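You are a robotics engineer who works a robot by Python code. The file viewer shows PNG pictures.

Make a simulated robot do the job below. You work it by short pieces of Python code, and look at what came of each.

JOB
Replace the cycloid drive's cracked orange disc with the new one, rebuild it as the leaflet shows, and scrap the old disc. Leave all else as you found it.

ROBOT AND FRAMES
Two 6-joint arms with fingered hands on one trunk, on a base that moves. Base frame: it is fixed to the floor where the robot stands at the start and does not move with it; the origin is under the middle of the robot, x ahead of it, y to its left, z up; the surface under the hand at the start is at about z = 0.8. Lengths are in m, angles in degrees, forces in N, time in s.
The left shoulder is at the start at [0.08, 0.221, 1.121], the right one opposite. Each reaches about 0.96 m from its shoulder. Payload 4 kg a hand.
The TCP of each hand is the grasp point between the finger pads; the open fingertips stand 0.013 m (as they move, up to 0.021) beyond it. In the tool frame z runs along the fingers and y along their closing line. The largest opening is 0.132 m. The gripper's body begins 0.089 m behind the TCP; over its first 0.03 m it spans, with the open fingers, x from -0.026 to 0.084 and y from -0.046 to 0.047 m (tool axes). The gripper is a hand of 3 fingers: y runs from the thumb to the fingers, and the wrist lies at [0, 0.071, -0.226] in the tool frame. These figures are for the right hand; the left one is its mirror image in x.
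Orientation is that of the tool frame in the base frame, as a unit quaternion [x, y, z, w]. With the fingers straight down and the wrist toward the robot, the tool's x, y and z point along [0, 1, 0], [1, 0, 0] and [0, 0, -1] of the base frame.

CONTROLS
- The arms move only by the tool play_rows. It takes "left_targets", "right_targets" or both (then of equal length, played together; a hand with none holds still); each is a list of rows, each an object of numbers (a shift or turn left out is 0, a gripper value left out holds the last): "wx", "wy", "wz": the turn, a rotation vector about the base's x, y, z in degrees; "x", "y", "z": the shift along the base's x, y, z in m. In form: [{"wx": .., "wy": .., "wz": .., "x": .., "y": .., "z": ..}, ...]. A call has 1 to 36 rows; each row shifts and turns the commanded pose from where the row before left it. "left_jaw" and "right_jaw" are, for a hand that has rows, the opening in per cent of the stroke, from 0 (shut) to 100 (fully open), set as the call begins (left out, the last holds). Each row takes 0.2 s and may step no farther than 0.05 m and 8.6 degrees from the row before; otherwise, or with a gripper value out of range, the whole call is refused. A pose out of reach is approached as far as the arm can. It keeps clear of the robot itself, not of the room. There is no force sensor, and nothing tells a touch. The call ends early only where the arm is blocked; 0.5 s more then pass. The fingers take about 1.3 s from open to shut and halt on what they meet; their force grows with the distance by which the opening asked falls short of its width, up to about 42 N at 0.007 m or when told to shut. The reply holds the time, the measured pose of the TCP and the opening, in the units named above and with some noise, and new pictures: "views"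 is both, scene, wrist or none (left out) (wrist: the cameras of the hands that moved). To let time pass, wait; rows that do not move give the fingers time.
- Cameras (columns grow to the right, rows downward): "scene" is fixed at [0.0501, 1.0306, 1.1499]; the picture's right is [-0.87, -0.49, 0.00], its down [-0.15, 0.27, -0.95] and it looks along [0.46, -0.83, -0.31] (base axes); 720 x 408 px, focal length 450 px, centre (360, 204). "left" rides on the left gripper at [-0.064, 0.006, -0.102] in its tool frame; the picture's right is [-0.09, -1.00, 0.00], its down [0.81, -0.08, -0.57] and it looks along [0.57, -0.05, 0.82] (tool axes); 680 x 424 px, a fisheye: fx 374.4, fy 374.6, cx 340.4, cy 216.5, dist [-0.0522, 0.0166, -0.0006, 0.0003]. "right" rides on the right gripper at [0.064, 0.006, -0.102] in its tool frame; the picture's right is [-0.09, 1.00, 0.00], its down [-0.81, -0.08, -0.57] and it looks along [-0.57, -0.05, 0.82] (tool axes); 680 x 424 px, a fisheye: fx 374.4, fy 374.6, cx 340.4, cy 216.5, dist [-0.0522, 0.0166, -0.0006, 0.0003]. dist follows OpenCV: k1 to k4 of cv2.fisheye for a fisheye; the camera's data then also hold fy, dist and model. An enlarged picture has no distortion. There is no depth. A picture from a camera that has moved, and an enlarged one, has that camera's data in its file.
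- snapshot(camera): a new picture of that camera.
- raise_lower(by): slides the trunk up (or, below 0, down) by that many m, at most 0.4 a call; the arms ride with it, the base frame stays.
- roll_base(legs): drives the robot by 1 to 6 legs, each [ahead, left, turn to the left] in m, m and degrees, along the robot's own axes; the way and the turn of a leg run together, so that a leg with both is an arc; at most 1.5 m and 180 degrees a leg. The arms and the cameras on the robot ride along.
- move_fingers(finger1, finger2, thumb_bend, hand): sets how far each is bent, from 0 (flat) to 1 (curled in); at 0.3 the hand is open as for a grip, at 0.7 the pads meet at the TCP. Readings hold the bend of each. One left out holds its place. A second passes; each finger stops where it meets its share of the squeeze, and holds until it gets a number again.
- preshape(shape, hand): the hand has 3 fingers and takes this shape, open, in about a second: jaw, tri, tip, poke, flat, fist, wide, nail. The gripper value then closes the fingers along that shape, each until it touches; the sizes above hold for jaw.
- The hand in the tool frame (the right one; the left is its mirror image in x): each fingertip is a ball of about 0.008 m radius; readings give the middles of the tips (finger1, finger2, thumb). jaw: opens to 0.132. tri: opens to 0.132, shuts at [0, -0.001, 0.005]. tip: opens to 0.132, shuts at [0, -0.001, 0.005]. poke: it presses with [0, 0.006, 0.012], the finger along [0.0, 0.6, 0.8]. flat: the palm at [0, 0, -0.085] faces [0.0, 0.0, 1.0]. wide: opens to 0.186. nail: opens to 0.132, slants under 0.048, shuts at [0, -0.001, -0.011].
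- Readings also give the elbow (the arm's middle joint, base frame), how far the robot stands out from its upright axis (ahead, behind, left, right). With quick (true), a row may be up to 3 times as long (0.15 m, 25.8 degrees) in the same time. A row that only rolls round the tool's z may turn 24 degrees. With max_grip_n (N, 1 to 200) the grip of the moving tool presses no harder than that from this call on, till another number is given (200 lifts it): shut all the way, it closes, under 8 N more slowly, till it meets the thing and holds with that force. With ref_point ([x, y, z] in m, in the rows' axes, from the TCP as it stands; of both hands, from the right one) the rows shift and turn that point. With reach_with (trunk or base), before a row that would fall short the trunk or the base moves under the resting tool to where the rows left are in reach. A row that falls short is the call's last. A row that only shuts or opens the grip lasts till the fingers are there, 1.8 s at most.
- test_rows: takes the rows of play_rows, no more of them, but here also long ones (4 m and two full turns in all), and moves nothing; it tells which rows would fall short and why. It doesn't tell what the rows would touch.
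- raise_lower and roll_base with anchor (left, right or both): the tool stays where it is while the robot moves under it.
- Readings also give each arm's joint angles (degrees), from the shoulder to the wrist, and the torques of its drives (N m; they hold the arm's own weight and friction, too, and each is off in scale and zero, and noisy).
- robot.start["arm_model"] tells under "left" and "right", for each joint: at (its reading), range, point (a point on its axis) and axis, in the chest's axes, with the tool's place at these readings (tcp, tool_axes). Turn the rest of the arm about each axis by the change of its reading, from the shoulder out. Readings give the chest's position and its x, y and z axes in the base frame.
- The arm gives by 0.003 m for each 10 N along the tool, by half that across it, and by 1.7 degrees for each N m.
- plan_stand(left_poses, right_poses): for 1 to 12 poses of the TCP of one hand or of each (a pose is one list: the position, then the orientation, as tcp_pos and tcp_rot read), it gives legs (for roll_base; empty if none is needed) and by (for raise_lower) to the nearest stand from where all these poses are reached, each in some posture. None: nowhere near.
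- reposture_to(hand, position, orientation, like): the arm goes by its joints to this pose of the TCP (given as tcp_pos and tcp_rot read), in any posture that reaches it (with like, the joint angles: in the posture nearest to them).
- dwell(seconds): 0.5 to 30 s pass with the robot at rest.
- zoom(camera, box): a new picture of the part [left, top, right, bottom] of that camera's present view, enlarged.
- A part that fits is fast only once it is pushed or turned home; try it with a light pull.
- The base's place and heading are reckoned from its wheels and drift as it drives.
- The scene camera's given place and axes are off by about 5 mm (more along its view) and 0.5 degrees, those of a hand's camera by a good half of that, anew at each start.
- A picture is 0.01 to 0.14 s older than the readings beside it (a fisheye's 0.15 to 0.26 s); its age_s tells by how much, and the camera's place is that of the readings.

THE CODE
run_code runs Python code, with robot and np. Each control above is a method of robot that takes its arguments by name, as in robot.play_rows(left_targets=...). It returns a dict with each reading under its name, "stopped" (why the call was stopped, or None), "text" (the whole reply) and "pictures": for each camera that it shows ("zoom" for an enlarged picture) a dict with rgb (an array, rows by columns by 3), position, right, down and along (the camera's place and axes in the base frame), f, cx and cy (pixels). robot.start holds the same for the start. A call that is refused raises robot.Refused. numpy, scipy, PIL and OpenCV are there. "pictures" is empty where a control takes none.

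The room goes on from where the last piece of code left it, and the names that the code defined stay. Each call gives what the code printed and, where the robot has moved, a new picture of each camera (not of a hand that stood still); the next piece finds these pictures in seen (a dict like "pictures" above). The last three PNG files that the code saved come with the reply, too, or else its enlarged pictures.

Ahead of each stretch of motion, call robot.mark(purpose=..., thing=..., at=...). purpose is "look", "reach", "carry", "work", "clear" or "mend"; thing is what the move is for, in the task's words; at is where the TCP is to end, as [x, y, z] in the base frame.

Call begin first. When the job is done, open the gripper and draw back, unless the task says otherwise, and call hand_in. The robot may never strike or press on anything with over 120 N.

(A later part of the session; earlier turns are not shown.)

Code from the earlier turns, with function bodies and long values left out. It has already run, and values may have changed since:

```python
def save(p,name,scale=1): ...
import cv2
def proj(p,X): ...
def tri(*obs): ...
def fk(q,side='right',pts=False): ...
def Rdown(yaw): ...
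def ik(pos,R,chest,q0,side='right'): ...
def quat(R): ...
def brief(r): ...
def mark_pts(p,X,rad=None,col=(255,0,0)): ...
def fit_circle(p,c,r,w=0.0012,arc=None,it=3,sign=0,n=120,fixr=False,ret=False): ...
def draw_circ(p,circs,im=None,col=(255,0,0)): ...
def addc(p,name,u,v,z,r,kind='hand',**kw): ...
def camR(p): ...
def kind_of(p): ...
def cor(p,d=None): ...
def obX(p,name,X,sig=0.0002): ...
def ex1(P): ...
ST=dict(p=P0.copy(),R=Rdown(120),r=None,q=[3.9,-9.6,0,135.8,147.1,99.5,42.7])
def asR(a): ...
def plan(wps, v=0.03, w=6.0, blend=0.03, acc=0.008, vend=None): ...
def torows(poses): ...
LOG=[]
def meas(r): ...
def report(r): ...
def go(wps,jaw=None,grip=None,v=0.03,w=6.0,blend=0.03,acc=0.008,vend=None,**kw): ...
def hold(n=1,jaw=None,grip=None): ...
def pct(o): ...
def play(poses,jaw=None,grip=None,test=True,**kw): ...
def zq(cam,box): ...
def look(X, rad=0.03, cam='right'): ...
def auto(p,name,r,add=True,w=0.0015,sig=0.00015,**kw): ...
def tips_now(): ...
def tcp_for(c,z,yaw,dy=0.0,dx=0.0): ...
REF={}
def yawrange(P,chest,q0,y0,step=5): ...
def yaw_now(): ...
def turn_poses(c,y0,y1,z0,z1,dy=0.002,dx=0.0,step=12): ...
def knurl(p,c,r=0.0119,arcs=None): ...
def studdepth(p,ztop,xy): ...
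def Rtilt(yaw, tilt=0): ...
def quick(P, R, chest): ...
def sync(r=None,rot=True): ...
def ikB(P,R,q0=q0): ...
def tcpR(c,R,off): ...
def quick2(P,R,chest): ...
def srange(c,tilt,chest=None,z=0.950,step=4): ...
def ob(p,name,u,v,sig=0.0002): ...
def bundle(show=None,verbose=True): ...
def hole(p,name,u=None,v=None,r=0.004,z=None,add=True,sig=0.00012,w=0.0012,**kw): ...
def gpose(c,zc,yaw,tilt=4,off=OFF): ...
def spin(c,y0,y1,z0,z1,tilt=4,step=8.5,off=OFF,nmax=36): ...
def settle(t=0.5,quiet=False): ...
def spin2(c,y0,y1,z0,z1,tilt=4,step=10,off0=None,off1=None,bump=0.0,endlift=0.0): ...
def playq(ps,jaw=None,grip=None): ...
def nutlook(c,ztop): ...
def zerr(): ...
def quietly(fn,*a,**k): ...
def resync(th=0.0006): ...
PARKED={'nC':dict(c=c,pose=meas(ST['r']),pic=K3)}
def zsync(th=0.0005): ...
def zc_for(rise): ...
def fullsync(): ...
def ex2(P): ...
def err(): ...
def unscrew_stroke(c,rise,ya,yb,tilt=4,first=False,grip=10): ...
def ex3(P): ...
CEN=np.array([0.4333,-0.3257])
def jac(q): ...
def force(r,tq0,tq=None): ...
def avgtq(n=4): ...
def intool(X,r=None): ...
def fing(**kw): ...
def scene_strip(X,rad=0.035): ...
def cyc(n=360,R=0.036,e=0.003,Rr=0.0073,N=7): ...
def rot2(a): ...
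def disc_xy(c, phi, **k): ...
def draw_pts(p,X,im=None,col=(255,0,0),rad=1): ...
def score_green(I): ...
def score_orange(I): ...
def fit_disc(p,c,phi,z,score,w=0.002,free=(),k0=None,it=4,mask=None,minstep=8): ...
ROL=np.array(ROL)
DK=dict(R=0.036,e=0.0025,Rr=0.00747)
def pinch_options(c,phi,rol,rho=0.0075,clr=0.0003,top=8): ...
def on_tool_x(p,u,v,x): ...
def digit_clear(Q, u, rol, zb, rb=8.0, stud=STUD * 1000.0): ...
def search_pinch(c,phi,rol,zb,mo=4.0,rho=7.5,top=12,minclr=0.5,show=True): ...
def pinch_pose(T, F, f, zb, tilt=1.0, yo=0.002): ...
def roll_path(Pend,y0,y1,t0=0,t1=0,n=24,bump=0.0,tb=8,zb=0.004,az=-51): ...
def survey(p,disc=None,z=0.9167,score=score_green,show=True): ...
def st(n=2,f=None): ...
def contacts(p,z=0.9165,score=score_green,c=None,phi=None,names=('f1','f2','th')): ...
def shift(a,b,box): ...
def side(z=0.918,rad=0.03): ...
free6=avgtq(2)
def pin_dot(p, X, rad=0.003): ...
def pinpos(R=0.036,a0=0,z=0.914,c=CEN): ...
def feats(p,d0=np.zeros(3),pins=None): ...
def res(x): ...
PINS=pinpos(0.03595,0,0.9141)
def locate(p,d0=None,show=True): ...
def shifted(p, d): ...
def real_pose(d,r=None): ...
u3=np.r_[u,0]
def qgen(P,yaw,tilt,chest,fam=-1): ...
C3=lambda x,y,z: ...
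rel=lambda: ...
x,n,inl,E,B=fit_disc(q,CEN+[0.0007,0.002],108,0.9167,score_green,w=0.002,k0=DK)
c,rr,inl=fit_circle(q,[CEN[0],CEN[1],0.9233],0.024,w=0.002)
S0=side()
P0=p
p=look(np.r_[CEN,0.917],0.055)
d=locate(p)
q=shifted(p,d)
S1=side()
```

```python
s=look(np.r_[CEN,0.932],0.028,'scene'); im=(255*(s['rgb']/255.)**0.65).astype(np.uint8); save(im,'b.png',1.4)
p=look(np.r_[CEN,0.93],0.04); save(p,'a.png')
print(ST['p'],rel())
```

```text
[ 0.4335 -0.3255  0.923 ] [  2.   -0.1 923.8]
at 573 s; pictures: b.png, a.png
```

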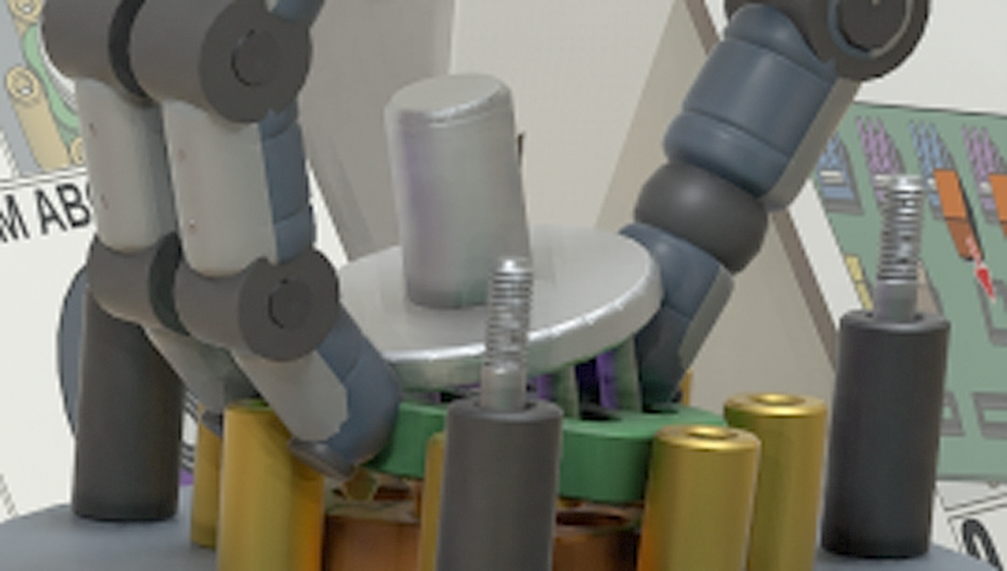

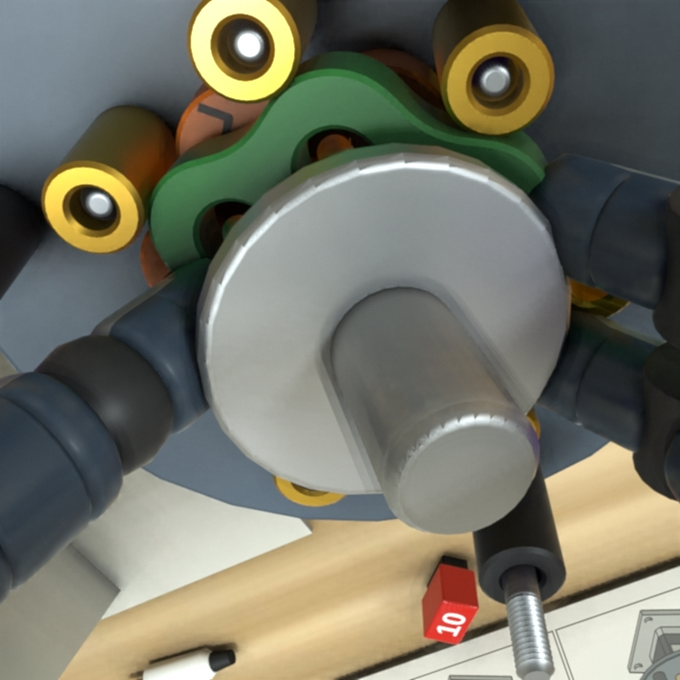

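```python
robot.mark(purpose='carry',thing='output flange',at=[0.467,-0.155,0.82])
go([(C3(-1.0,0.0,928.0),None)],v=0.002,acc=0.002); settle(quiet=True); print(rel(),ST['r']['right_bend'],ST['r']['right_fingertips'])
p=look(np.r_[CEN,0.925],0.05); d=locate(p); save(p,'a.png'); q=shifted(p,d)
print('tips rel',((tips_now()-np.r_[CEN,0]-d)*1e3).round(1), force(ST['r'],free6)[0])
S2=side(0.928); save(S2,'b.png',1.3)
```

```text
t 574.2 stop None pos [ 0.433  -0.3256  0.9266] err mm [ 0.7  0.1 -1.4] rot err [ 0.09 -0.16 -0.25] open 0.0373 bend [0.56, 0.57, 0.62] 
   q [43.7, 34.7, 0.0, 36.5, -42.8, -73.8, -79.7] tq [2.76, 15.22, 1.3, 6.07, -1.31, -0.93, -0.46] chz 1.5854 
   tips [[0.0121, 0.0307, 0.0044], [-0.0118, 0.0302, 0.0057], [0.0001, -0.0206, 0.003]]
[ -0.3   0.  926.6] [0.56, 0.56, 0.62] [[0.0121, 0.0307, 0.0044], [-0.0118, 0.0302, 0.0057], [0.0001, -0.0206, 0.003]]
locate [-0.41  0.83  0.09] ['p0', 'p1', 'p4', 's0', 's1'] rms 0.02
tips rel [[ 11.1  30.2 921.7]
 [ 28.8  14.2 920.4]
 [-13.5 -16.3 923.8]] [ 6.   0.1 -2.6]
at 575 s; pictures: scene, a.png, b.png
```

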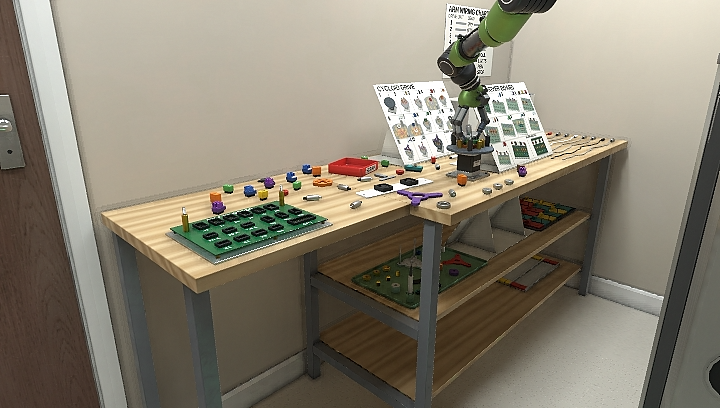

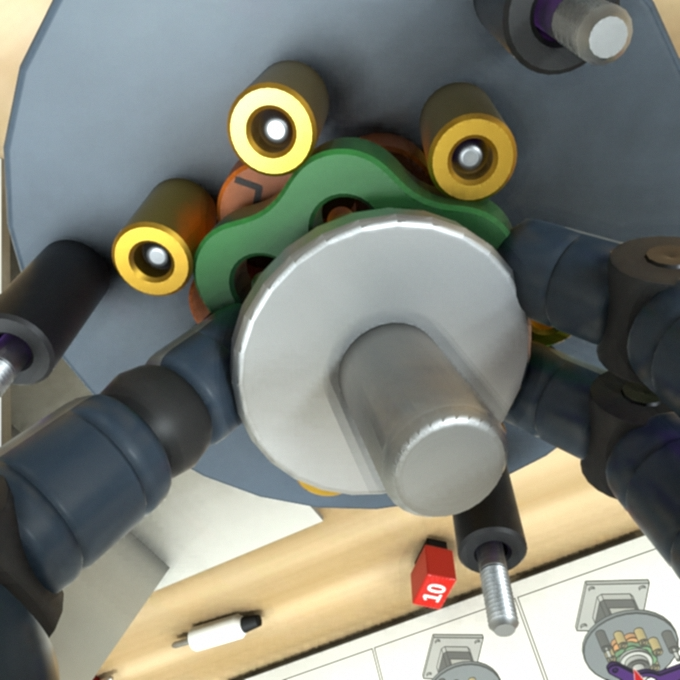

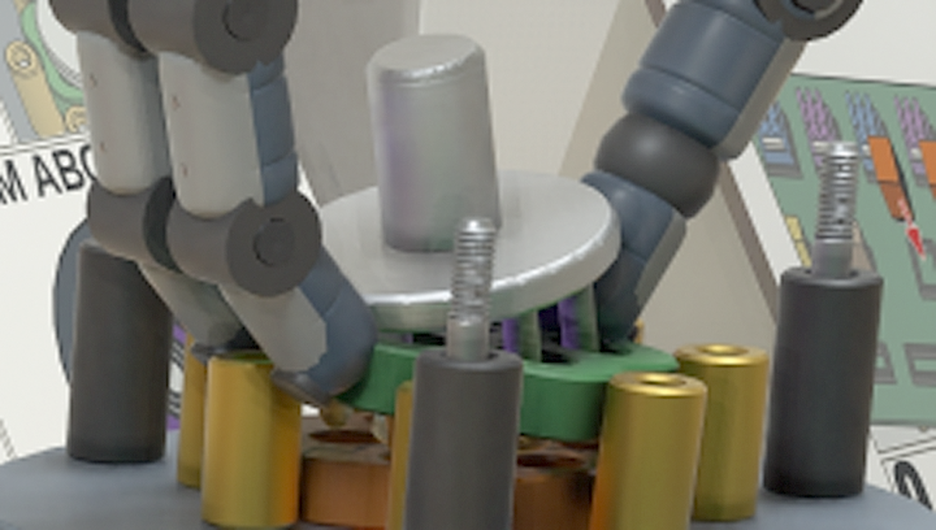

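```python
fing(thumb_bend=0.588)
go([(C3(1.6,1.6,928.0),None)],v=0.002,acc=0.002); settle(quiet=True); print(rel(),ST['r']['right_bend'],ST['r']['right_fingertips'])
p=look(np.r_[CEN,0.925],0.05); d=locate(p); save(p,'a.png'); q=shifted(p,d)
print('tips rel',((tips_now()-np.r_[CEN,0]-d)*1e3).round(1), force(ST['r'],free6)[0])
S3=side(0.928); save(S3,'b.png',1.3)
```

```text
t 576.0 stop None pos [ 0.432  -0.3273  0.9297] err mm [-0.3 -1.6  1.7] rot err [ 0.06  0.1  -0.36] open 0.0437 bend [0.55, 0.55, 0.59] 
   q [43.8, 34.6, 0.0, 36.9, -42.9, -74.1, -80.0] tq [-0.67, 11.8, 1.36, 4.77, 0.13, 0.23, 0.13] chz 1.5851 
   tips [[0.0123, 0.0323, 0.0051], [-0.0121, 0.032, 0.0054], [0.0002, -0.0249, 0.0028]]
t 576.9 stop None pos [ 0.4332 -0.3234  0.9302] err mm [-1.7  0.7  2.2] rot err [-0.01  0.24 -0.36] open 0.047 bend [0.56, 0.57, 0.57] 
   q [43.5, 34.9, 0.0, 36.4, -43.0, -74.3, -79.7] tq [-1.46, 13.36, 1.28, 4.88, 0.49, 0.34, 0.12] chz 1.5842 
   tips [[0.0116, 0.0311, 0.005], [-0.0117, 0.03, 0.0046], [0.0002, -0.0304, 0.0044]]
[  1.8  -0.4 928.2] [0.56, 0.57, 0.57] [[0.0118, 0.0294, 0.0046], [-0.0117, 0.03, 0.0046], [0.0002, -0.0304, 0.0044]]
locate [-1.07  0.38  0.09] ['p0', 'p1', 'p2', 'p4', 'p6', 's0', 's1'] rms 0.07
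tips rel [[ 13.   29.1 922.9]
 [ 31.2  14.2 922.8]
 [-17.2 -23.7 924.4]] [-1.7 -1.1  7.5]
at 578 s; pictures: scene, right, a.png, b.png
```

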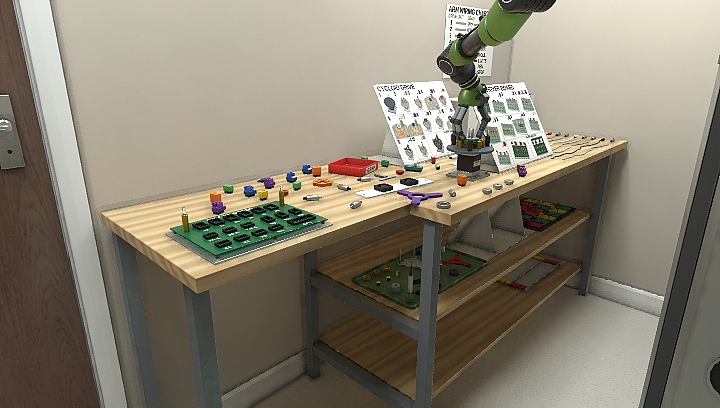

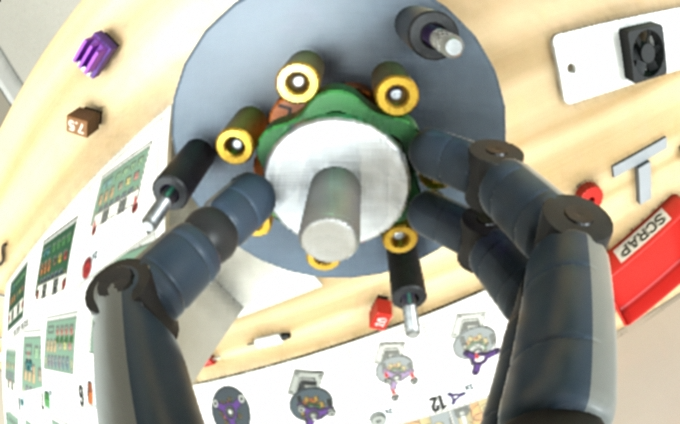

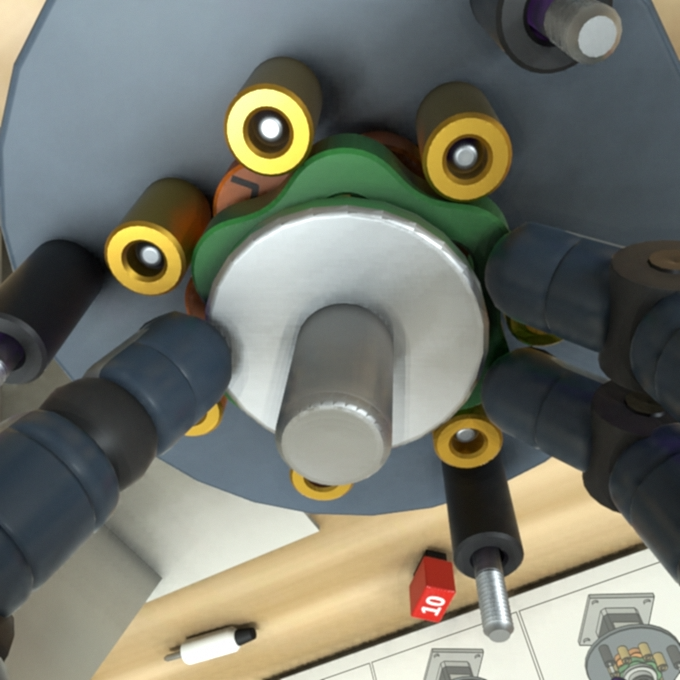

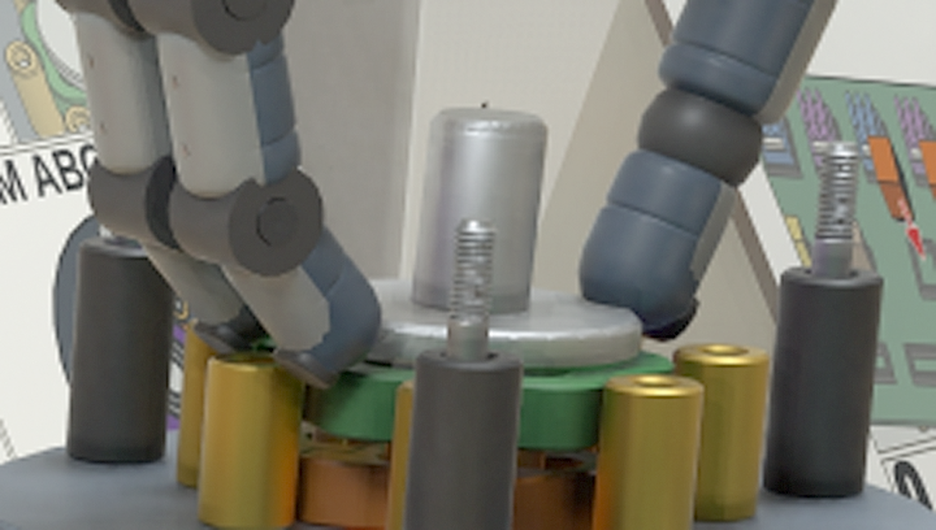

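```python
for i,(P,R,r_) in enumerate(LOG):
    if 335<r_['clock']<490:
        Pm,Rm=meas(r_); yaw=np.degrees(np.arctan2(R[1,1],R[0,1]))
        print(r_['clock'],((Pm-np.r_[CEN,0])*1e3).round(1),'y%.0f'%yaw,r_['right_shape'],r_['right_opening'],r_['right_bend'],(np.array(r_['right_fingertips'])[:,1:]*1e3).round(0).astype(int).tolist())
```

```text
] y105 jaw 0.053 [0.53, 0.53, 0.55] [[37, 5], [36, 6], [-35, 4]]
359.7 [  0.9  -2.5 969.1] y105 jaw 0.0502 [0.55, 0.55, 0.55] [[33, 4], [33, 4], [-35, 4]]
360.2 [  0.9  -2.5 969. ] y105 jaw 0.0502 [0.55, 0.55, 0.55] [[33, 4], [33, 4], [-35, 4]]
361.8 [ -0.5  -5.3 948.3] y105 jaw 0.0243 [0.63, 0.63, 0.63] [[19, 5], [19, 5], [-18, 3]]
362.3 [ -0.5  -5.2 948.2] y105 jaw 0.0267 [0.62, 0.62, 0.62] [[21, 5], [21, 5], [-22, 4]]
363.5 [ -0.7  -4.  948.4] y105 jaw 0.0126 [0.68, 0.68, 0.67] [[12, 4], [12, 5], [-12, 3]]
364.1 [ -0.2  -4.6 948.3] y105 jaw 0.012 [0.69, 0.68, 0.67] [[11, 4], [12, 5], [-12, 3]]
365.9 [  1.2  -4.6 959.1] y105 jaw 0.009 [0.68, 0.67, 0.67] [[12, 5], [12, 4], [-12, 4]]
366.4 [  1.1  -4.6 959.3] y105 jaw 0.0091 [0.67, 0.67, 0.67] [[12, 5], [12, 6], [-12, 3]]
367.2 [  1.2  -4.6 959.3] y105 jaw 0.0278 [0.62, 0.62, 0.61] [[22, 5], [22, 6], [-23, 4]]
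368.4 [  1.6  -5.2 946.5] y105 jaw 0.0278 [0.62, 0.62, 0.61] [[22, 5], [22, 6], [-23, 4]]
368.9 [  1.6  -5.2 946.6] y105 jaw 0.0278 [0.62, 0.62, 0.61] [[22, 5], [22, 6], [-23, 4]]
370.5 [  1.7  -4.5 948. ] y105 jaw 0.0095 [0.69, 0.71, 0.67] [[11, 4], [6, 3], [-10, 2]]
371.0 [  1.4  -4.5 947.3] y105 jaw 0.0078 [0.68, 0.71, 0.68] [[11, 5], [8, 4], [-10, 3]]
372.5 [  0.4  -5.5 950.8] y105 jaw 0.0062 [0.69, 0.71, 0.68] [[11, 5], [6, 5], [-10, 3]]
373.0 [  0.5  -5.3 950.5] y105 jaw 0.0063 [0.68, 0.71, 0.68] [[11, 5], [8, 4], [-10, 3]]
382.0 [ -0.5  -5.2 956.9] y105 jaw 0.0038 [0.68, 0.68, 0.69] [[11, 6], [11, 6], [-12, 5]]
382.5 [ -0.5  -5.3 956.7] y105 jaw 0.0038 [0.68, 0.68, 0.69] [[11, 6], [11, 6], [-12, 5]]
383.5 [ -0.1  -5.8 954.5] y105 jaw 0.0441 [0.56, 0.56, 0.57] [[31, 6], [30, 6], [-32, 5]]
384.9 [  0.7  -3.1 935.6] y105 jaw 0.044 [0.56, 0.56, 0.57] [[31, 6], [30, 6], [-32, 5]]
385.4 [  0.5  -3.  935.4] y105 jaw 0.044 [0.56, 0.56, 0.57] [[31, 6], [30, 6], [-32, 5]]
385.9 [  0.7  -3.4 935.8] y105 jaw 0.044 [0.56, 0.56, 0.57] [[31, 6], [30, 6], [-32, 5]]
387.1 [ -0.3  -3.7 936.9] y105 jaw 0.0265 [0.61, 0.61, 0.63] [[23, 5], [24, 6], [-21, 5]]
387.6 [  1.3  -2.7 941.9] y105 jaw 0.0233 [0.64, 0.64, 0.64] [[19, 4], [19, 3], [-15, 2]]
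389.0 [ -0.4  -2.4 945.1] y105 jaw 0.0217 [0.64, 0.64, 0.65] [[18, 3], [19, 3], [-15, 4]]
389.5 [ -0.1  -2.6 945.3] y105 jaw 0.0189 [0.67, 0.66, 0.66] [[14, 3], [15, 4], [-12, 2]]
390.8 [  0.2  -3.  943. ] y105 jaw 0.0468 [0.56, 0.56, 0.56] [[31, 6], [32, 5], [-32, 4]]
392.2 [ -0.4  -3.1 977.7] y105 jaw 0.0465 [0.56, 0.56, 0.56] [[31, 5], [31, 5], [-32, 4]]
393.1 [ -0.5  -3.1 977.6] y105 nail 0.1297 [0.31, 0.31, 0.31] [[73, 5], [73, 5], [-74, 4]]
395.3 [ -0.5  -3.1 977.6] y105 nail 0.0433 [0.61, 0.61, 0.48] [[29, -11], [30, -11], [-31, -12]]
395.8 [ -0.5  -3.1 977.6] y105 nail 0.0445 [0.6, 0.61, 0.48] [[29, -11], [30, -11], [-31, -12]]
398.0 [ -0.3  -3.1 934. ] y73 nail 0.0389 [0.62, 0.63, 0.48] [[28, -10], [27, -11], [-28, -12]]
398.5 [ -0.5  -3.  933.9] y73 nail 0.0389 [0.62, 0.63, 0.48] [[28, -10], [27, -11], [-28, -12]]
400.7 [ -0.8  -0.5 922.1] y73 nail 0.0389 [0.62, 0.63, 0.48] [[28, -10], [27, -11], [-28, -12]]
401.2 [ -0.9  -0.6 922.2] y73 nail 0.0389 [0.62, 0.63, 0.48] [[28, -10], [27, -11], [-28, -12]]
401.9 [ -0.8  -0.3 919.7] y73 nail 0.0389 [0.62, 0.63, 0.48] [[28, -10], [27, -11], [-28, -12]]
402.4 [ -0.8  -0.4 919.7] y73 nail 0.0389 [0.62, 0.63, 0.48] [[28, -10], [27, -11], [-28, -12]]
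403.8 [ -0.4  -0.4 921.3] y73 nail 0.0258 [0.69, 0.69, 0.48] [[19, -12], [19, -11], [-21, -14]]
404.4 [ -0.3  -0.2 921.1] y73 nail 0.0251 [0.69, 0.69, 0.48] [[19, -12], [19, -11], [-21, -14]]
405.6 [ -0.8  -0.3 924.8] y73 nail 0.0237 [0.69, 0.69, 0.48] [[19, -12], [19, -11], [-21, -14]]
406.2 [ -0.6  -0.5 924.8] y73 nail 0.0233 [0.69, 0.69, 0.48] [[19, -12], [19, -11], [-21, -14]]
407.4 [  0.7  -0.7 930.4] y73 nail 0.0233 [0.69, 0.69, 0.48] [[19, -12], [19, -11], [-21, -14]]
407.9 [  0.7  -0.8 930.6] y73 nail 0.0233 [0.69, 0.69, 0.48] [[19, -12], [19, -11], [-21, -14]]
410.7 [  0.   -0.8 942.2] y73 nail 0.0236 [0.69, 0.69, 0.48] [[19, -12], [20, -11], [-20, -13]]
412.9 [ -0.8   0.3 963.6] y73 nail 0.0236 [0.69, 0.69, 0.48] [[19, -12], [20, -11], [-20, -13]]
418.7 [-37.7 337.2 812.1] y73 nail 0.0236 [0.69, 0.69, 0.48] [[19, -12], [20, -11], [-20, -13]]
420.1 [-38.  336.3 802.5] y73 nail 0.0236 [0.69, 0.69, 0.48] [[19, -12], [20, -11], [-20, -13]]
421.5 [-37.9 336.5 802.2] y73 nail 0.0438 [0.6, 0.6, 0.48] [[31, -10], [30, -10], [-31, -12]]
423.6 [-38.  330.1 849.5] y73 nail 0.0433 [0.6, 0.6, 0.48] [[31, -10], [30, -10], [-31, -12]]
429.2 [ -1.9  -2.8 974.7] y90 jaw 0.0368 [0.59, 0.59, 0.59] [[27, 6], [26, 5], [-27, 5]]
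429.7 [ -2.   -2.6 974.8] y90 jaw 0.0368 [0.59, 0.59, 0.59] [[27, 6], [26, 5], [-27, 5]]
431.6 [ -0.6  -4.8 937.9] y90 jaw 0.0368 [0.59, 0.59, 0.59] [[27, 6], [26, 5], [-27, 5]]
432.1 [ -0.4  -5.3 938.2] y90 jaw 0.0368 [0.59, 0.59, 0.59] [[27, 6], [26, 5], [-27, 5]]
433.7 [ -0.4  -5.2 938. ] y90 jaw 0.0073 [0.68, 0.69, 0.68] [[11, 4], [11, 4], [-10, 3]]
434.2 [ -0.4  -5.2 938. ] y90 jaw 0.0067 [0.68, 0.69, 0.68] [[11, 4], [9, 5], [-10, 3]]
435.8 [ -1.  -4. 947.] y90 jaw 0.0061 [0.69, 0.69, 0.68] [[10, 5], [9, 5], [-10, 4]]
436.3 [ -0.9  -4.2 947.3] y90 jaw 0.0061 [0.69, 0.69, 0.68] [[10, 5], [9, 5], [-11, 3]]
443.6 [ -0.9  -3.8 946.7] y90 jaw 0.0332 [0.6, 0.6, 0.6] [[24, 6], [24, 6], [-25, 4]]
444.1 [ -0.7  -4.2 946.9] y90 jaw 0.0332 [0.6, 0.6, 0.6] [[24, 6], [24, 6], [-25, 4]]
445.2 [  4.6  -1.7 938.9] y90 jaw 0.0332 [0.6, 0.6, 0.6] [[24, 6], [24, 6], [-25, 4]]
445.7 [  4.7  -1.9 939. ] y90 jaw 0.0332 [0.6, 0.6, 0.6] [[24, 6], [24, 6], [-25, 4]]
447.0 [  4.6  -1.9 938.9] y90 fingers 0.0149 [0.65, 0.6, 0.69] [[15, 7], [24, 6], [-12, 4]]
447.5 [  6.9  -0.9 941.3] y90 fingers 0.0118 [0.65, 0.6, 0.7] [[15, 7], [24, 6], [-8, 4]]
449.7 [  5.8  -2.2 939.4] y90 fingers 0.0358 [0.6, 0.6, 0.6] [[24, 5], [24, 6], [-26, 4]]
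450.2 [  5.9  -2.2 939.5] y90 fingers 0.0362 [0.6, 0.6, 0.6] [[24, 5], [24, 6], [-25, 4]]
451.4 [ -4.4  -6.8 938.1] y90 fingers 0.0362 [0.6, 0.6, 0.6] [[24, 5], [24, 6], [-25, 4]]
451.9 [ -4.3  -6.8 938.1] y90 fingers 0.0362 [0.6, 0.6, 0.6] [[24, 5], [24, 6], [-25, 4]]
452.8 [ -2.   -5.  938.3] y90 fingers 0.0362 [0.6, 0.6, 0.6] [[24, 5], [24, 6], [-25, 4]]
453.3 [ -1.8  -5.5 938.7] y90 fingers 0.0362 [0.6, 0.6, 0.6] [[24, 5], [24, 6], [-25, 4]]
454.3 [ -1.8  -4.5 939.3] y90 fingers 0.0108 [0.69, 0.69, 0.68] [[11, 5], [10, 6], [-13, 4]]
454.8 [ -1.6  -4.3 939.4] y90 fingers 0.009 [0.7, 0.69, 0.68] [[8, 5], [9, 5], [-13, 4]]
455.4 [ -1.4  -4.5 939.6] y90 fingers 0.0104 [0.69, 0.7, 0.68] [[9, 5], [8, 6], [-13, 4]]
457.8 [ -1.   -4.  942.8] y90 fingers 0.009 [0.7, 0.69, 0.68] [[8, 5], [8, 6], [-13, 4]]
458.3 [ -1.1  -4.2 943.3] y90 fingers 0.0094 [0.7, 0.69, 0.68] [[8, 5], [8, 6], [-13, 4]]
458.9 [ -1.   -4.1 943.1] y90 fingers 0.0097 [0.7, 0.7, 0.68] [[7, 6], [9, 6], [-13, 4]]
462.0 [ -2.1  -4.6 939.7] y90 fingers 0.0093 [0.7, 0.7, 0.68] [[8, 6], [9, 6], [-13, 4]]
464.4 [ -2.   -4.7 939.3] y90 jaw 0.0497 [0.55, 0.55, 0.55] [[33, 6], [33, 5], [-34, 4]]
465.7 [  0.   -3.3 970.6] y90 jaw 0.0851 [0.44, 0.44, 0.45] [[51, 6], [50, 5], [-50, 4]]
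466.2 [  0.   -3.4 971.1] y90 jaw 0.0851 [0.44, 0.44, 0.45] [[51, 6], [50, 5], [-50, 4]]
472.6 [  2.5   3.1 937.2] y-160 jaw 0.0654 [0.5, 0.5, 0.5] [[41, 6], [40, 6], [-43, 4]]
473.9 [  2.8   3.3 937.1] y-160 fingers 0.0853 [0.39, 0.5, 0.5] [[59, 6], [40, 6], [-43, 4]]
476.6 [  4.5   4.  915.9] y-160 fingers 0.0981 [0.32, 0.5, 0.5] [[71, 5], [40, 6], [-43, 4]]
477.1 [  4.4   3.8 916. ] y-160 fingers 0.0981 [0.32, 0.5, 0.5] [[71, 5], [40, 6], [-43, 4]]
478.0 [  2.3   4.7 916.1] y-160 fingers 0.0907 [0.32, 0.52, 0.56] [[71, 5], [36, 6], [-35, 5]]
481.4 [  2.2   4.9 921. ] y-160 fingers 0.0913 [0.32, 0.53, 0.55] [[71, 5], [35, 6], [-35, 4]]
482.9 [  3.5   5.2 920.5] y-160 fingers 0.0911 [0.32, 0.53, 0.55] [[71, 5], [36, 4], [-35, 5]]
484.5 [  2.6   5.1 917.2] y-160 fingers 0.0908 [0.32, 0.53, 0.56] [[71, 5], [36, 4], [-34, 5]]
487.9 [  2.8   4.3 915.3] y-160 fingers 0.1 [0.32, 0.48, 0.5] [[71, 5], [43, 5], [-43, 5]]
at 578 s; pictures: none, as the robot has not moved
```

```python
print({k:(type(v).__name__) for k,v in PARKED['bearing'].items()}, {k:(type(v).__name__) for k,v in REF.items()})
pb=PARKED['bearing'].get('pic'); 
if pb is not None: save(pb,'a.png'); print(pb['position'])
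import glob,os
print(sorted([(round(os.path.getmtime(f)),f) for f in glob.glob('*.png')])[-40:])
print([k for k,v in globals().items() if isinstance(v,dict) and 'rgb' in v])
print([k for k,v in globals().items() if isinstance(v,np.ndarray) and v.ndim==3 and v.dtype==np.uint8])
print(robot.start['text'][:3000])
```

```text
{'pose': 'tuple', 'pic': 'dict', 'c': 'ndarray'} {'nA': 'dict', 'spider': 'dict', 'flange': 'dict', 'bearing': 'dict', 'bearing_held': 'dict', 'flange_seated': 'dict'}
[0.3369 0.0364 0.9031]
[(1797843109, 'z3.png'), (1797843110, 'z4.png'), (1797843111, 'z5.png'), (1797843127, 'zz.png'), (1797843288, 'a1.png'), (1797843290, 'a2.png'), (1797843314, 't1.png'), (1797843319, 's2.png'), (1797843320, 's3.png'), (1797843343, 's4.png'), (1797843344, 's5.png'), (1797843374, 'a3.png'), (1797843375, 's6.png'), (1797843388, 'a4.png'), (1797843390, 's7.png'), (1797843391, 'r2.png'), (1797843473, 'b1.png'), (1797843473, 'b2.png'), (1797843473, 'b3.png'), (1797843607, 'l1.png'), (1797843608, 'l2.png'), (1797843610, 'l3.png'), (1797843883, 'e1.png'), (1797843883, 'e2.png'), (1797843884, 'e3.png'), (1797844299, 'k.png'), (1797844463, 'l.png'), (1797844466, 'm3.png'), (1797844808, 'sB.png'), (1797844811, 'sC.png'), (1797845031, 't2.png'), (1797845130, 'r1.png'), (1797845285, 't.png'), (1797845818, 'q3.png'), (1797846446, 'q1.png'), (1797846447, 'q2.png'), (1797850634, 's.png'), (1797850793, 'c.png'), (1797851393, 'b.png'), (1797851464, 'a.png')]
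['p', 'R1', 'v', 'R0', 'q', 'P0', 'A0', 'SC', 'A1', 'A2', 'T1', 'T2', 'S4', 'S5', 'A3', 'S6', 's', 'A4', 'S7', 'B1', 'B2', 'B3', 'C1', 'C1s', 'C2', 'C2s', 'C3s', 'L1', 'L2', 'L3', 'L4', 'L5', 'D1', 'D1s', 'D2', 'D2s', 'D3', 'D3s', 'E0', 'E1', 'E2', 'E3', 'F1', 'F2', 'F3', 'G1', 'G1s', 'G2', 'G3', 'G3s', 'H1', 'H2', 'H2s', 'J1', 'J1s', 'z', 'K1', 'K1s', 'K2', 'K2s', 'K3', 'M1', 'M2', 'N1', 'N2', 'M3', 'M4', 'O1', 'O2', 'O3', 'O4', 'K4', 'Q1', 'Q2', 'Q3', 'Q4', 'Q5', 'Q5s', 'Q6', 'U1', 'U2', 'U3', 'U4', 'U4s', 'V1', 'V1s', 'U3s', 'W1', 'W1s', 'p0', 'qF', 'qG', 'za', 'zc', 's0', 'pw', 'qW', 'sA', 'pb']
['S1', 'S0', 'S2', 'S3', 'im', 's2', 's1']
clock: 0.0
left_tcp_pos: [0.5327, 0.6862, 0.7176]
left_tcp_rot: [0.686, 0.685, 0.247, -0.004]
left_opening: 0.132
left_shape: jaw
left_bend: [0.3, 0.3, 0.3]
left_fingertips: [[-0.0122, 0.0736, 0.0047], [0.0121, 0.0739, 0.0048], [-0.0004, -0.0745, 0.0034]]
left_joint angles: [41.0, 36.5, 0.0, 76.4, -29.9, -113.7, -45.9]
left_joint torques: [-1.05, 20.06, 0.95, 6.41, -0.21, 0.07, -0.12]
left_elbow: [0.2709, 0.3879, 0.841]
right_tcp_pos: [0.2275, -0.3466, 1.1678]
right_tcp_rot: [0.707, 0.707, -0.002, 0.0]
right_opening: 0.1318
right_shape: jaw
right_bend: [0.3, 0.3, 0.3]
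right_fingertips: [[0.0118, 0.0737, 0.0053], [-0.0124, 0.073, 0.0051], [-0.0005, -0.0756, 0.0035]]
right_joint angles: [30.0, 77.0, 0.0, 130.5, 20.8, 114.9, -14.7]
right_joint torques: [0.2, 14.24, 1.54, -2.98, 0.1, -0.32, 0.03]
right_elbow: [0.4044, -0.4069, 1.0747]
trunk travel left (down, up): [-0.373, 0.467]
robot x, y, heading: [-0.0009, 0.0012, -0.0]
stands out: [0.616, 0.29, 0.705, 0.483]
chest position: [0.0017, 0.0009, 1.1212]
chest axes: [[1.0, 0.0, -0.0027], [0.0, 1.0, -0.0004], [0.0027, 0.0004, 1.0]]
at 578 s; pictures: a.png
```

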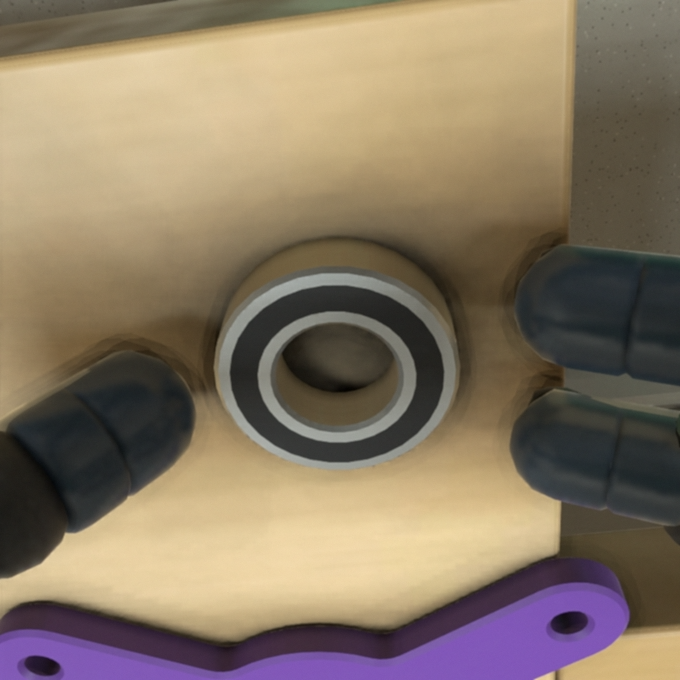

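```python
print({k:(type(v).__name__) for k,v in REF['bearing_held'].items()} if 'rgb' not in REF['bearing_held'] else 'pic')
ph=REF['bearing_held']; ph=ph if 'rgb' in ph else [v for v in ph.values() if isinstance(v,dict) and 'rgb' in v][0]
def nearest_log(pic):
    best=None
    for P,R,r_ in LOG:
        Pm,Rm=meas(r_); cam=Pm+Rm@[0.064,0.006,-0.102]; e=np.linalg.norm(cam-pic['position'])
        if r_['right_shape']=='nail' and (best is None or e<=best[0]+2e-4): best=(e,r_)
    return best
def ball_overlay(pic,r_,rad=0.008):
    im=np.ascontiguousarray((255*(pic['rgb']/255.)**0.7).astype(np.uint8)); Pm,Rm=meas(r_)
    for t in np.array(r_['right_fingertips'])@Rm.T+Pm:
        uv=proj(pic,t)[0]; rr=pic['f']*rad/((t-pic['position'])@pic['along'])
        cv2.circle(im,(int(uv[0]),int(uv[1])),int(rr),(255,0,0),1); cv2.circle(im,(int(uv[0]),int(uv[1])),2,(255,0,0),-1)
    return im
e,r1_=nearest_log(ph); print(e,r1_['clock'],r1_['right_fingertips']); save(ball_overlay(ph,r1_),'a.png')
e,r2_=nearest_log(pb); print(e,r2_['clock'],r2_['right_fingertips']); save(ball_overlay(pb,r2_),'b.png')
p=look(np.r_[CEN,0.925],0.05); save(ball_overlay(p,ST['r']),'c.png')
```

```text
{'pose': 'tuple', 'pic': 'dict'}
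0.0027741452371369364 412.9 [[0.0116, 0.0189, -0.0116], [-0.0118, 0.0199, -0.0106], [0.0002, -0.02, -0.0133]]
0.0015346487556450602 421.5 [[0.0124, 0.0313, -0.0103], [-0.012, 0.0295, -0.0101], [0.0001, -0.031, -0.0117]]
at 581 s; pictures: a.png, b.png, c.png
```

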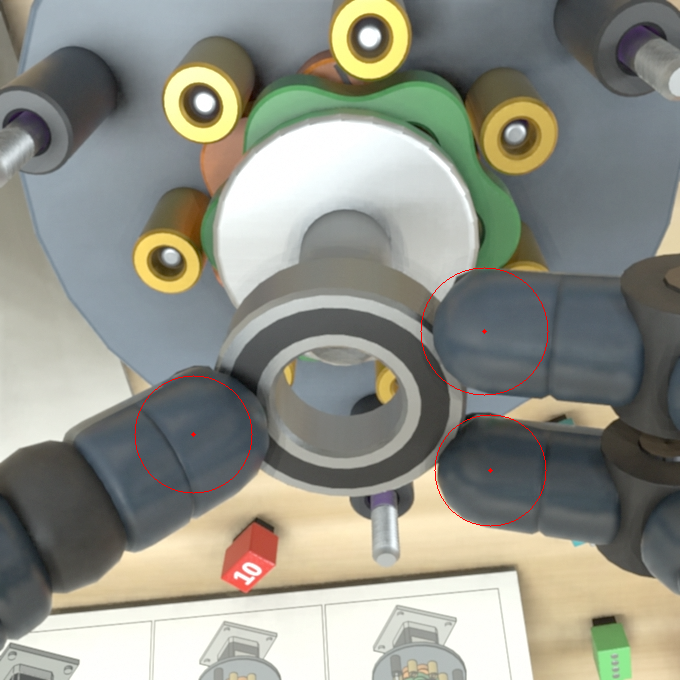

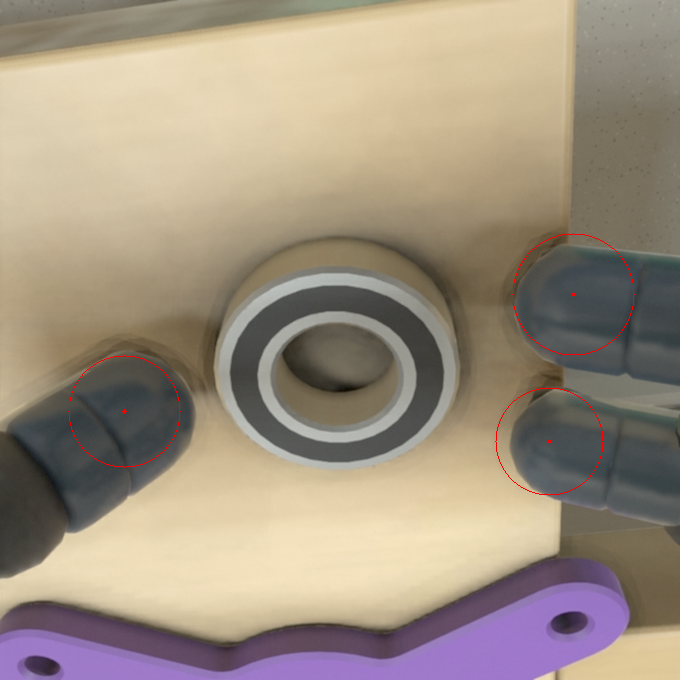

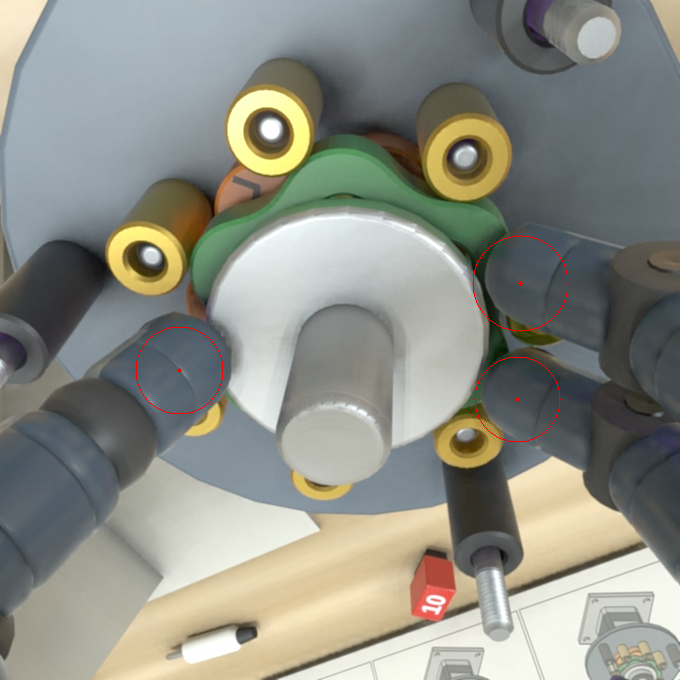

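```python
robot.mark(purpose='mend',thing='green disc with the output flange on it',at=C3(1.5,2.8,916).tolist())
ps=[(C3(1.6,1.8,930),ST['R'])]*3+plan([(C3(1.6,1.8,930),None),(C3(1.9,2.4,916.9),Rtilt(49.5,-0.8))],v=0.005,acc=0.002,blend=0.001)[1:]
play(ps,jaw=pct(0.066),grip=10); settle(quiet=True); print(rel())
p=look(np.r_[CEN,0.917],0.055); d=locate(p); save(ball_overlay(p,ST['r']),'a.png'); save(side(),'b.png',1.3); q=shifted(p,d)
print('tips rel',((tips_now()-np.r_[CEN,0]-d)*1e3).round(1), force(ST['r'],free6)[0])
x,n,inl,E,B=fit_disc(q,CEN+[0.0007,0.002],108,0.9167,score_green,w=0.002,k0=DK); print('green',(x[:2]-CEN*1e3).round(1),x[2].round(1),n,inl)
c,rr,inl=fit_circle(q,[CEN[0],CEN[1],0.9233],0.024,w=0.002); print('flange',((c[:2]-CEN)*1e3).round(1),rr,inl)
```

```text
t 582.3 stop None pos [ 0.4352 -0.3227  0.9165] err mm [-0.   0.6 -0.4] rot err [-0.2   0.27 -0.36] open 0.0656 bend [0.5, 0.5, 0.5] 
   q [43.3, 37.0, 0.0, 30.4, -43.7, -71.4, -76.8] tq [0.09, 16.67, 1.59, 6.49, -0.58, 0.06, 0.12] chz 1.5844 
   tips [[0.0122, 0.0413, 0.0052], [-0.0119, 0.0413, 0.0043], [0.0, -0.0419, 0.0042]]
[  1.9   3.  916.4]
locate [-0.32 -0.13  0.77] ['p0', 'p1', 'p2', 'p3', 'p4', 'p6', 's0', 's1'] rms 0.08
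tips rel [[ 19.8  42.3 909.6]
 [ 38.1  26.6 910.5]
 [-25.2 -28.7 912.2]] [1.2 0.8 0.8]
green [0.9 2.3] 109.0 227 0.6211453744493393
flange [1.  0.9] 0.024081648239516387 0.775
at 583 s; pictures: scene, right, a.png, b.png
```

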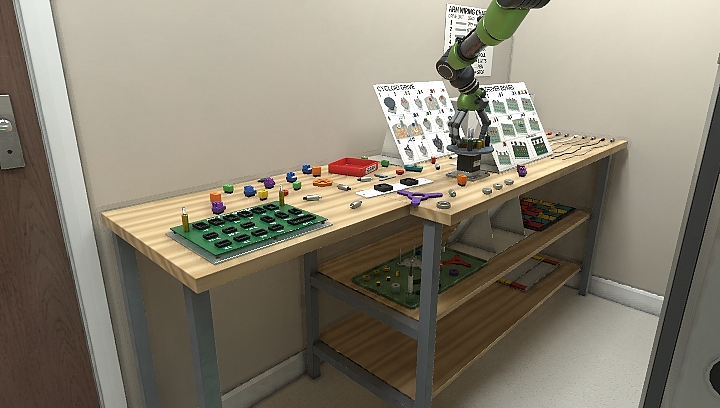

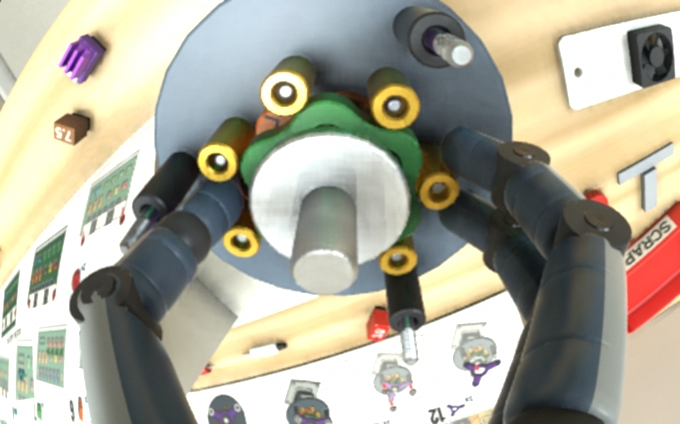

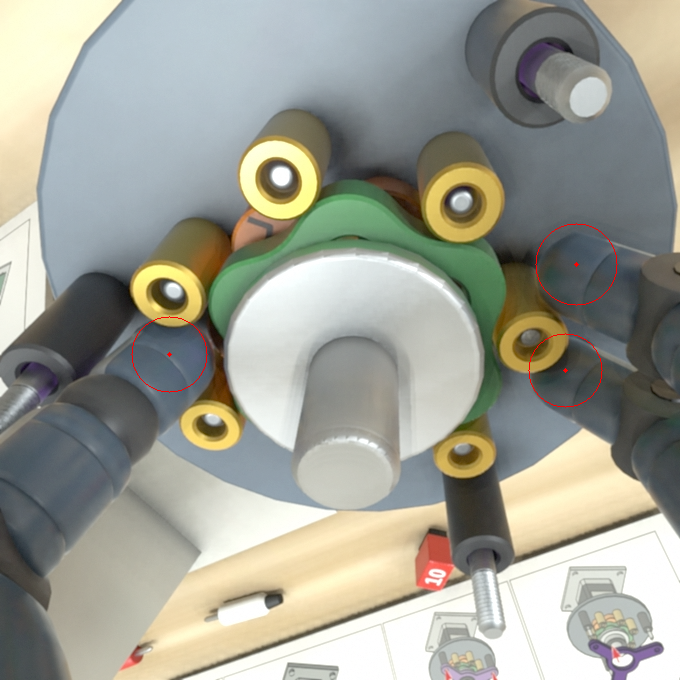

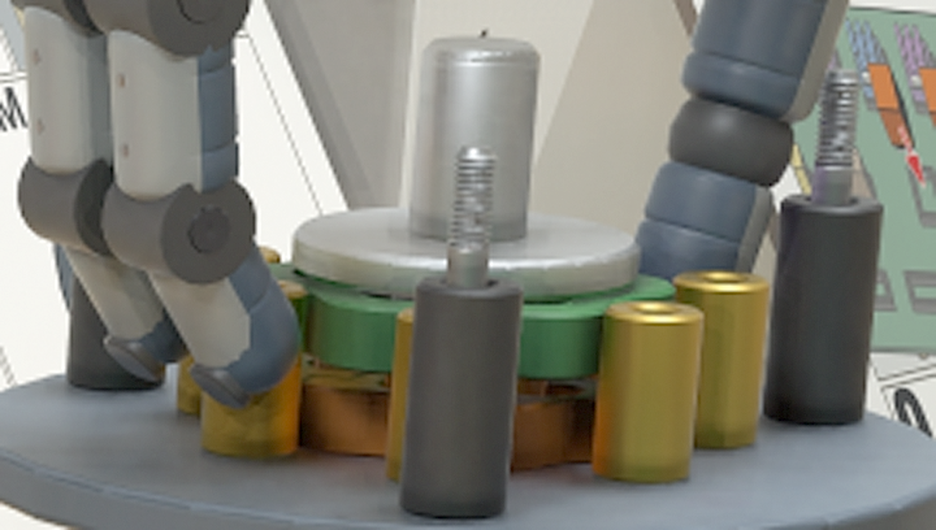

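```python
hold(1,jaw=0,grip=10); settle(quiet=True); print(rel(),ST['r']['right_bend'],ST['r']['right_fingertips'])
p=look(np.r_[CEN,0.917],0.055); d=locate(p); save(ball_overlay(p,ST['r']),'a.png'); q=shifted(p,d)
print('tips rel',((tips_now()-np.r_[CEN,0]-d)*1e3).round(1), force(ST['r'],free6)[0])
x,n,inl,E,B=fit_disc(q,CEN+[0.0007,0.002],108,0.9167,score_green,w=0.002,k0=DK); print('green',(x[:2]-CEN*1e3).round(1),x[2].round(1),n,inl)
c,rr,inl=fit_circle(q,[CEN[0],CEN[1],0.9233],0.024,w=0.002); print('flange',((c[:2]-CEN)*1e3).round(1),rr,inl)
S4=side(); save(np.vstack([S0,S4]),'b.png')
```

```text
t 585.2 stop None pos [ 0.4343 -0.3258  0.9187] err mm [-0.9 -2.5  1.8] rot err [-0.24  0.16  0.15] open 0.0515 bend [0.53, 0.53, 0.56] 
   q [43.5, 36.6, 0.0, 31.7, -43.6, -71.4, -77.6] tq [-2.53, 12.76, 1.39, 4.51, 1.28, 0.71, 0.08] chz 1.5856 
   tips [[0.0125, 0.0367, 0.0051], [-0.0121, 0.0358, 0.005], [0.0001, -0.0337, 0.004]]
[  2.8  -1.1 920.8] [0.53, 0.53, 0.56] [[0.0125, 0.0367, 0.0051], [-0.0121, 0.0358, 0.005], [0.0001, -0.0337, 0.004]]
locate [-1.23 -0.55 -0.09] ['p0', 'p1', 'p2', 'p4', 's0', 's1'] rms 0.05
tips rel [[ 18.2  35.4 915. ]
 [ 36.4  18.8 915.2]
 [-17.9 -26.2 917.6]] [-4.4 -4.1  9.9]
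green [1.4 2.8] 111.7 174 0.8390804597701149
flange [2.5 1.1] 0.02415104717606718 0.5666666666666667
at 586 s; pictures: scene, right, a.png, b.png
```

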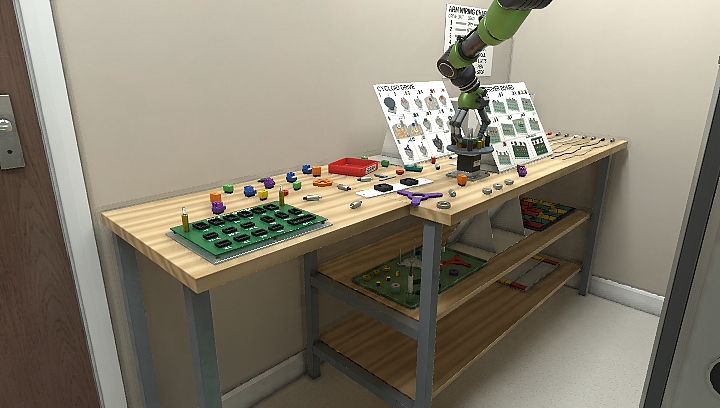

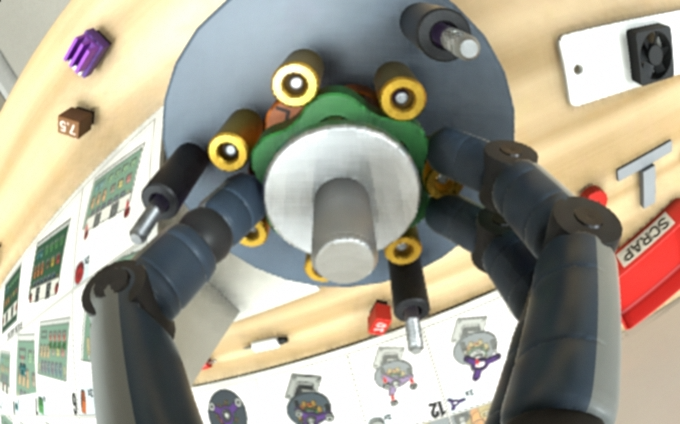

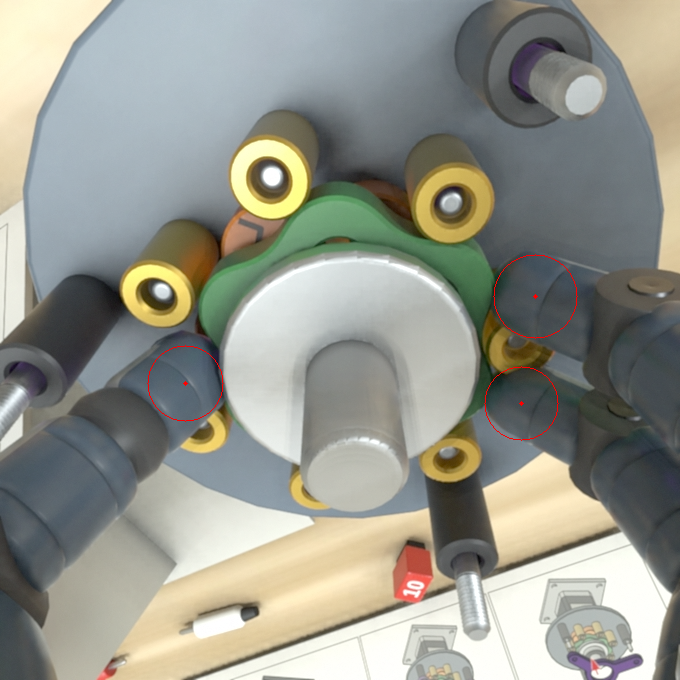

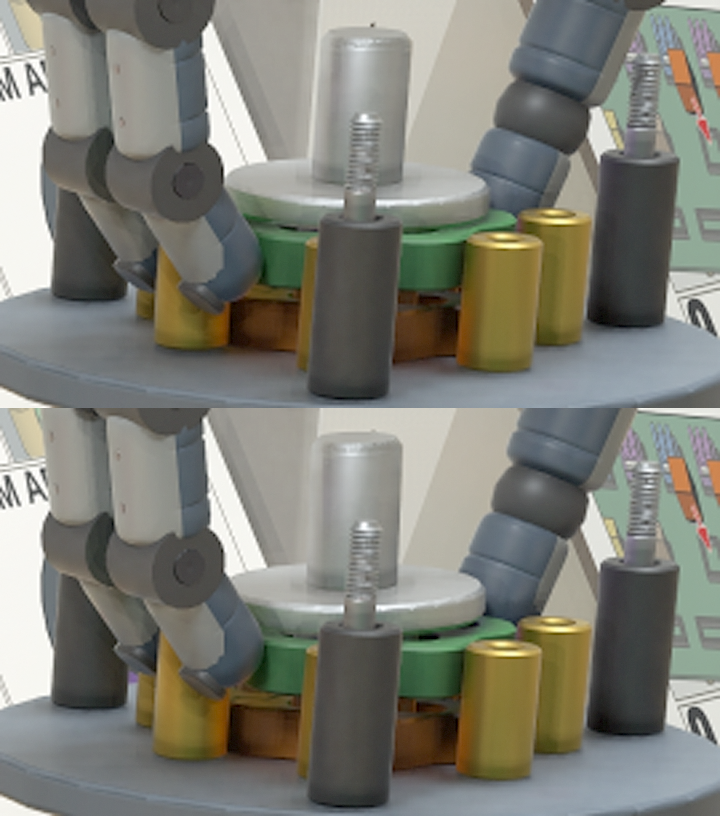

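```python
def rolrel(p):
    d=locate(p); q=shifted(p,d); out=[]
    for i in range(7):
        c,rr,inl=fit_circle(q,[ROL[i][0],ROL[i][1],0.9172],0.0063,w=0.0012)
        u=(PINS[i][:2]-CEN); u/=np.linalg.norm(u); e=(c[:2]-PINS[i][:2])*1e3
        out.append((i,round(e@u,2),round(e@[-u[1],u[0]],2),round(inl,2)))
    print(out)
rolrel(p); rolrel(P0)
a=look(tips_now()[2]+[0,0,0.002],0.02); b=look(tips_now()[:2].mean(0),0.025)
g=lambda x:(255*(x['rgb']/255.)**0.6).astype(np.uint8)
save(np.hstack([g(a),g(b)]),'a.png')
s=look(np.r_[CEN,0.915]+np.r_[u3[:2]*0.033,0],0.017,'scene'); s2=look(np.r_[CEN,0.915]-np.r_[u3[:2]*0.03,0],0.017,'scene'); save(np.vstack([g(s),g(s2)]),'b.png')
```

```text
locate [-1.23 -0.55 -0.09] ['p0', 'p1', 'p2', 'p4', 's0', 's1'] rms 0.05
[(0, 0.17, -0.11, 1.0), (1, 0.08, 0.08, 1.0), (2, 0.28, 0.17, 0.9), (3, 0.34, -0.28, 0.84), (4, 0.6, 0.04, 0.77), (5, 0.42, 0.37, 0.92), (6, 0.16, 0.43, 0.97)]
locate [ 0.39  0.14 -0.01] ['p0', 'p1', 'p2', 'p3', 'p4', 'p6', 's0', 's1'] rms 0.08
[(0, 0.11, -0.24, 1.0), (1, 0.29, 0.11, 1.0), (2, 0.3, 0.33, 0.89), (3, 0.29, -0.38, 0.95), (4, -0.05, 0.13, 0.7), (5, 0.22, -0.22, 0.75), (6, -0.1, 0.34, 0.99)]
at 586 s; pictures: a.png, b.png
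```

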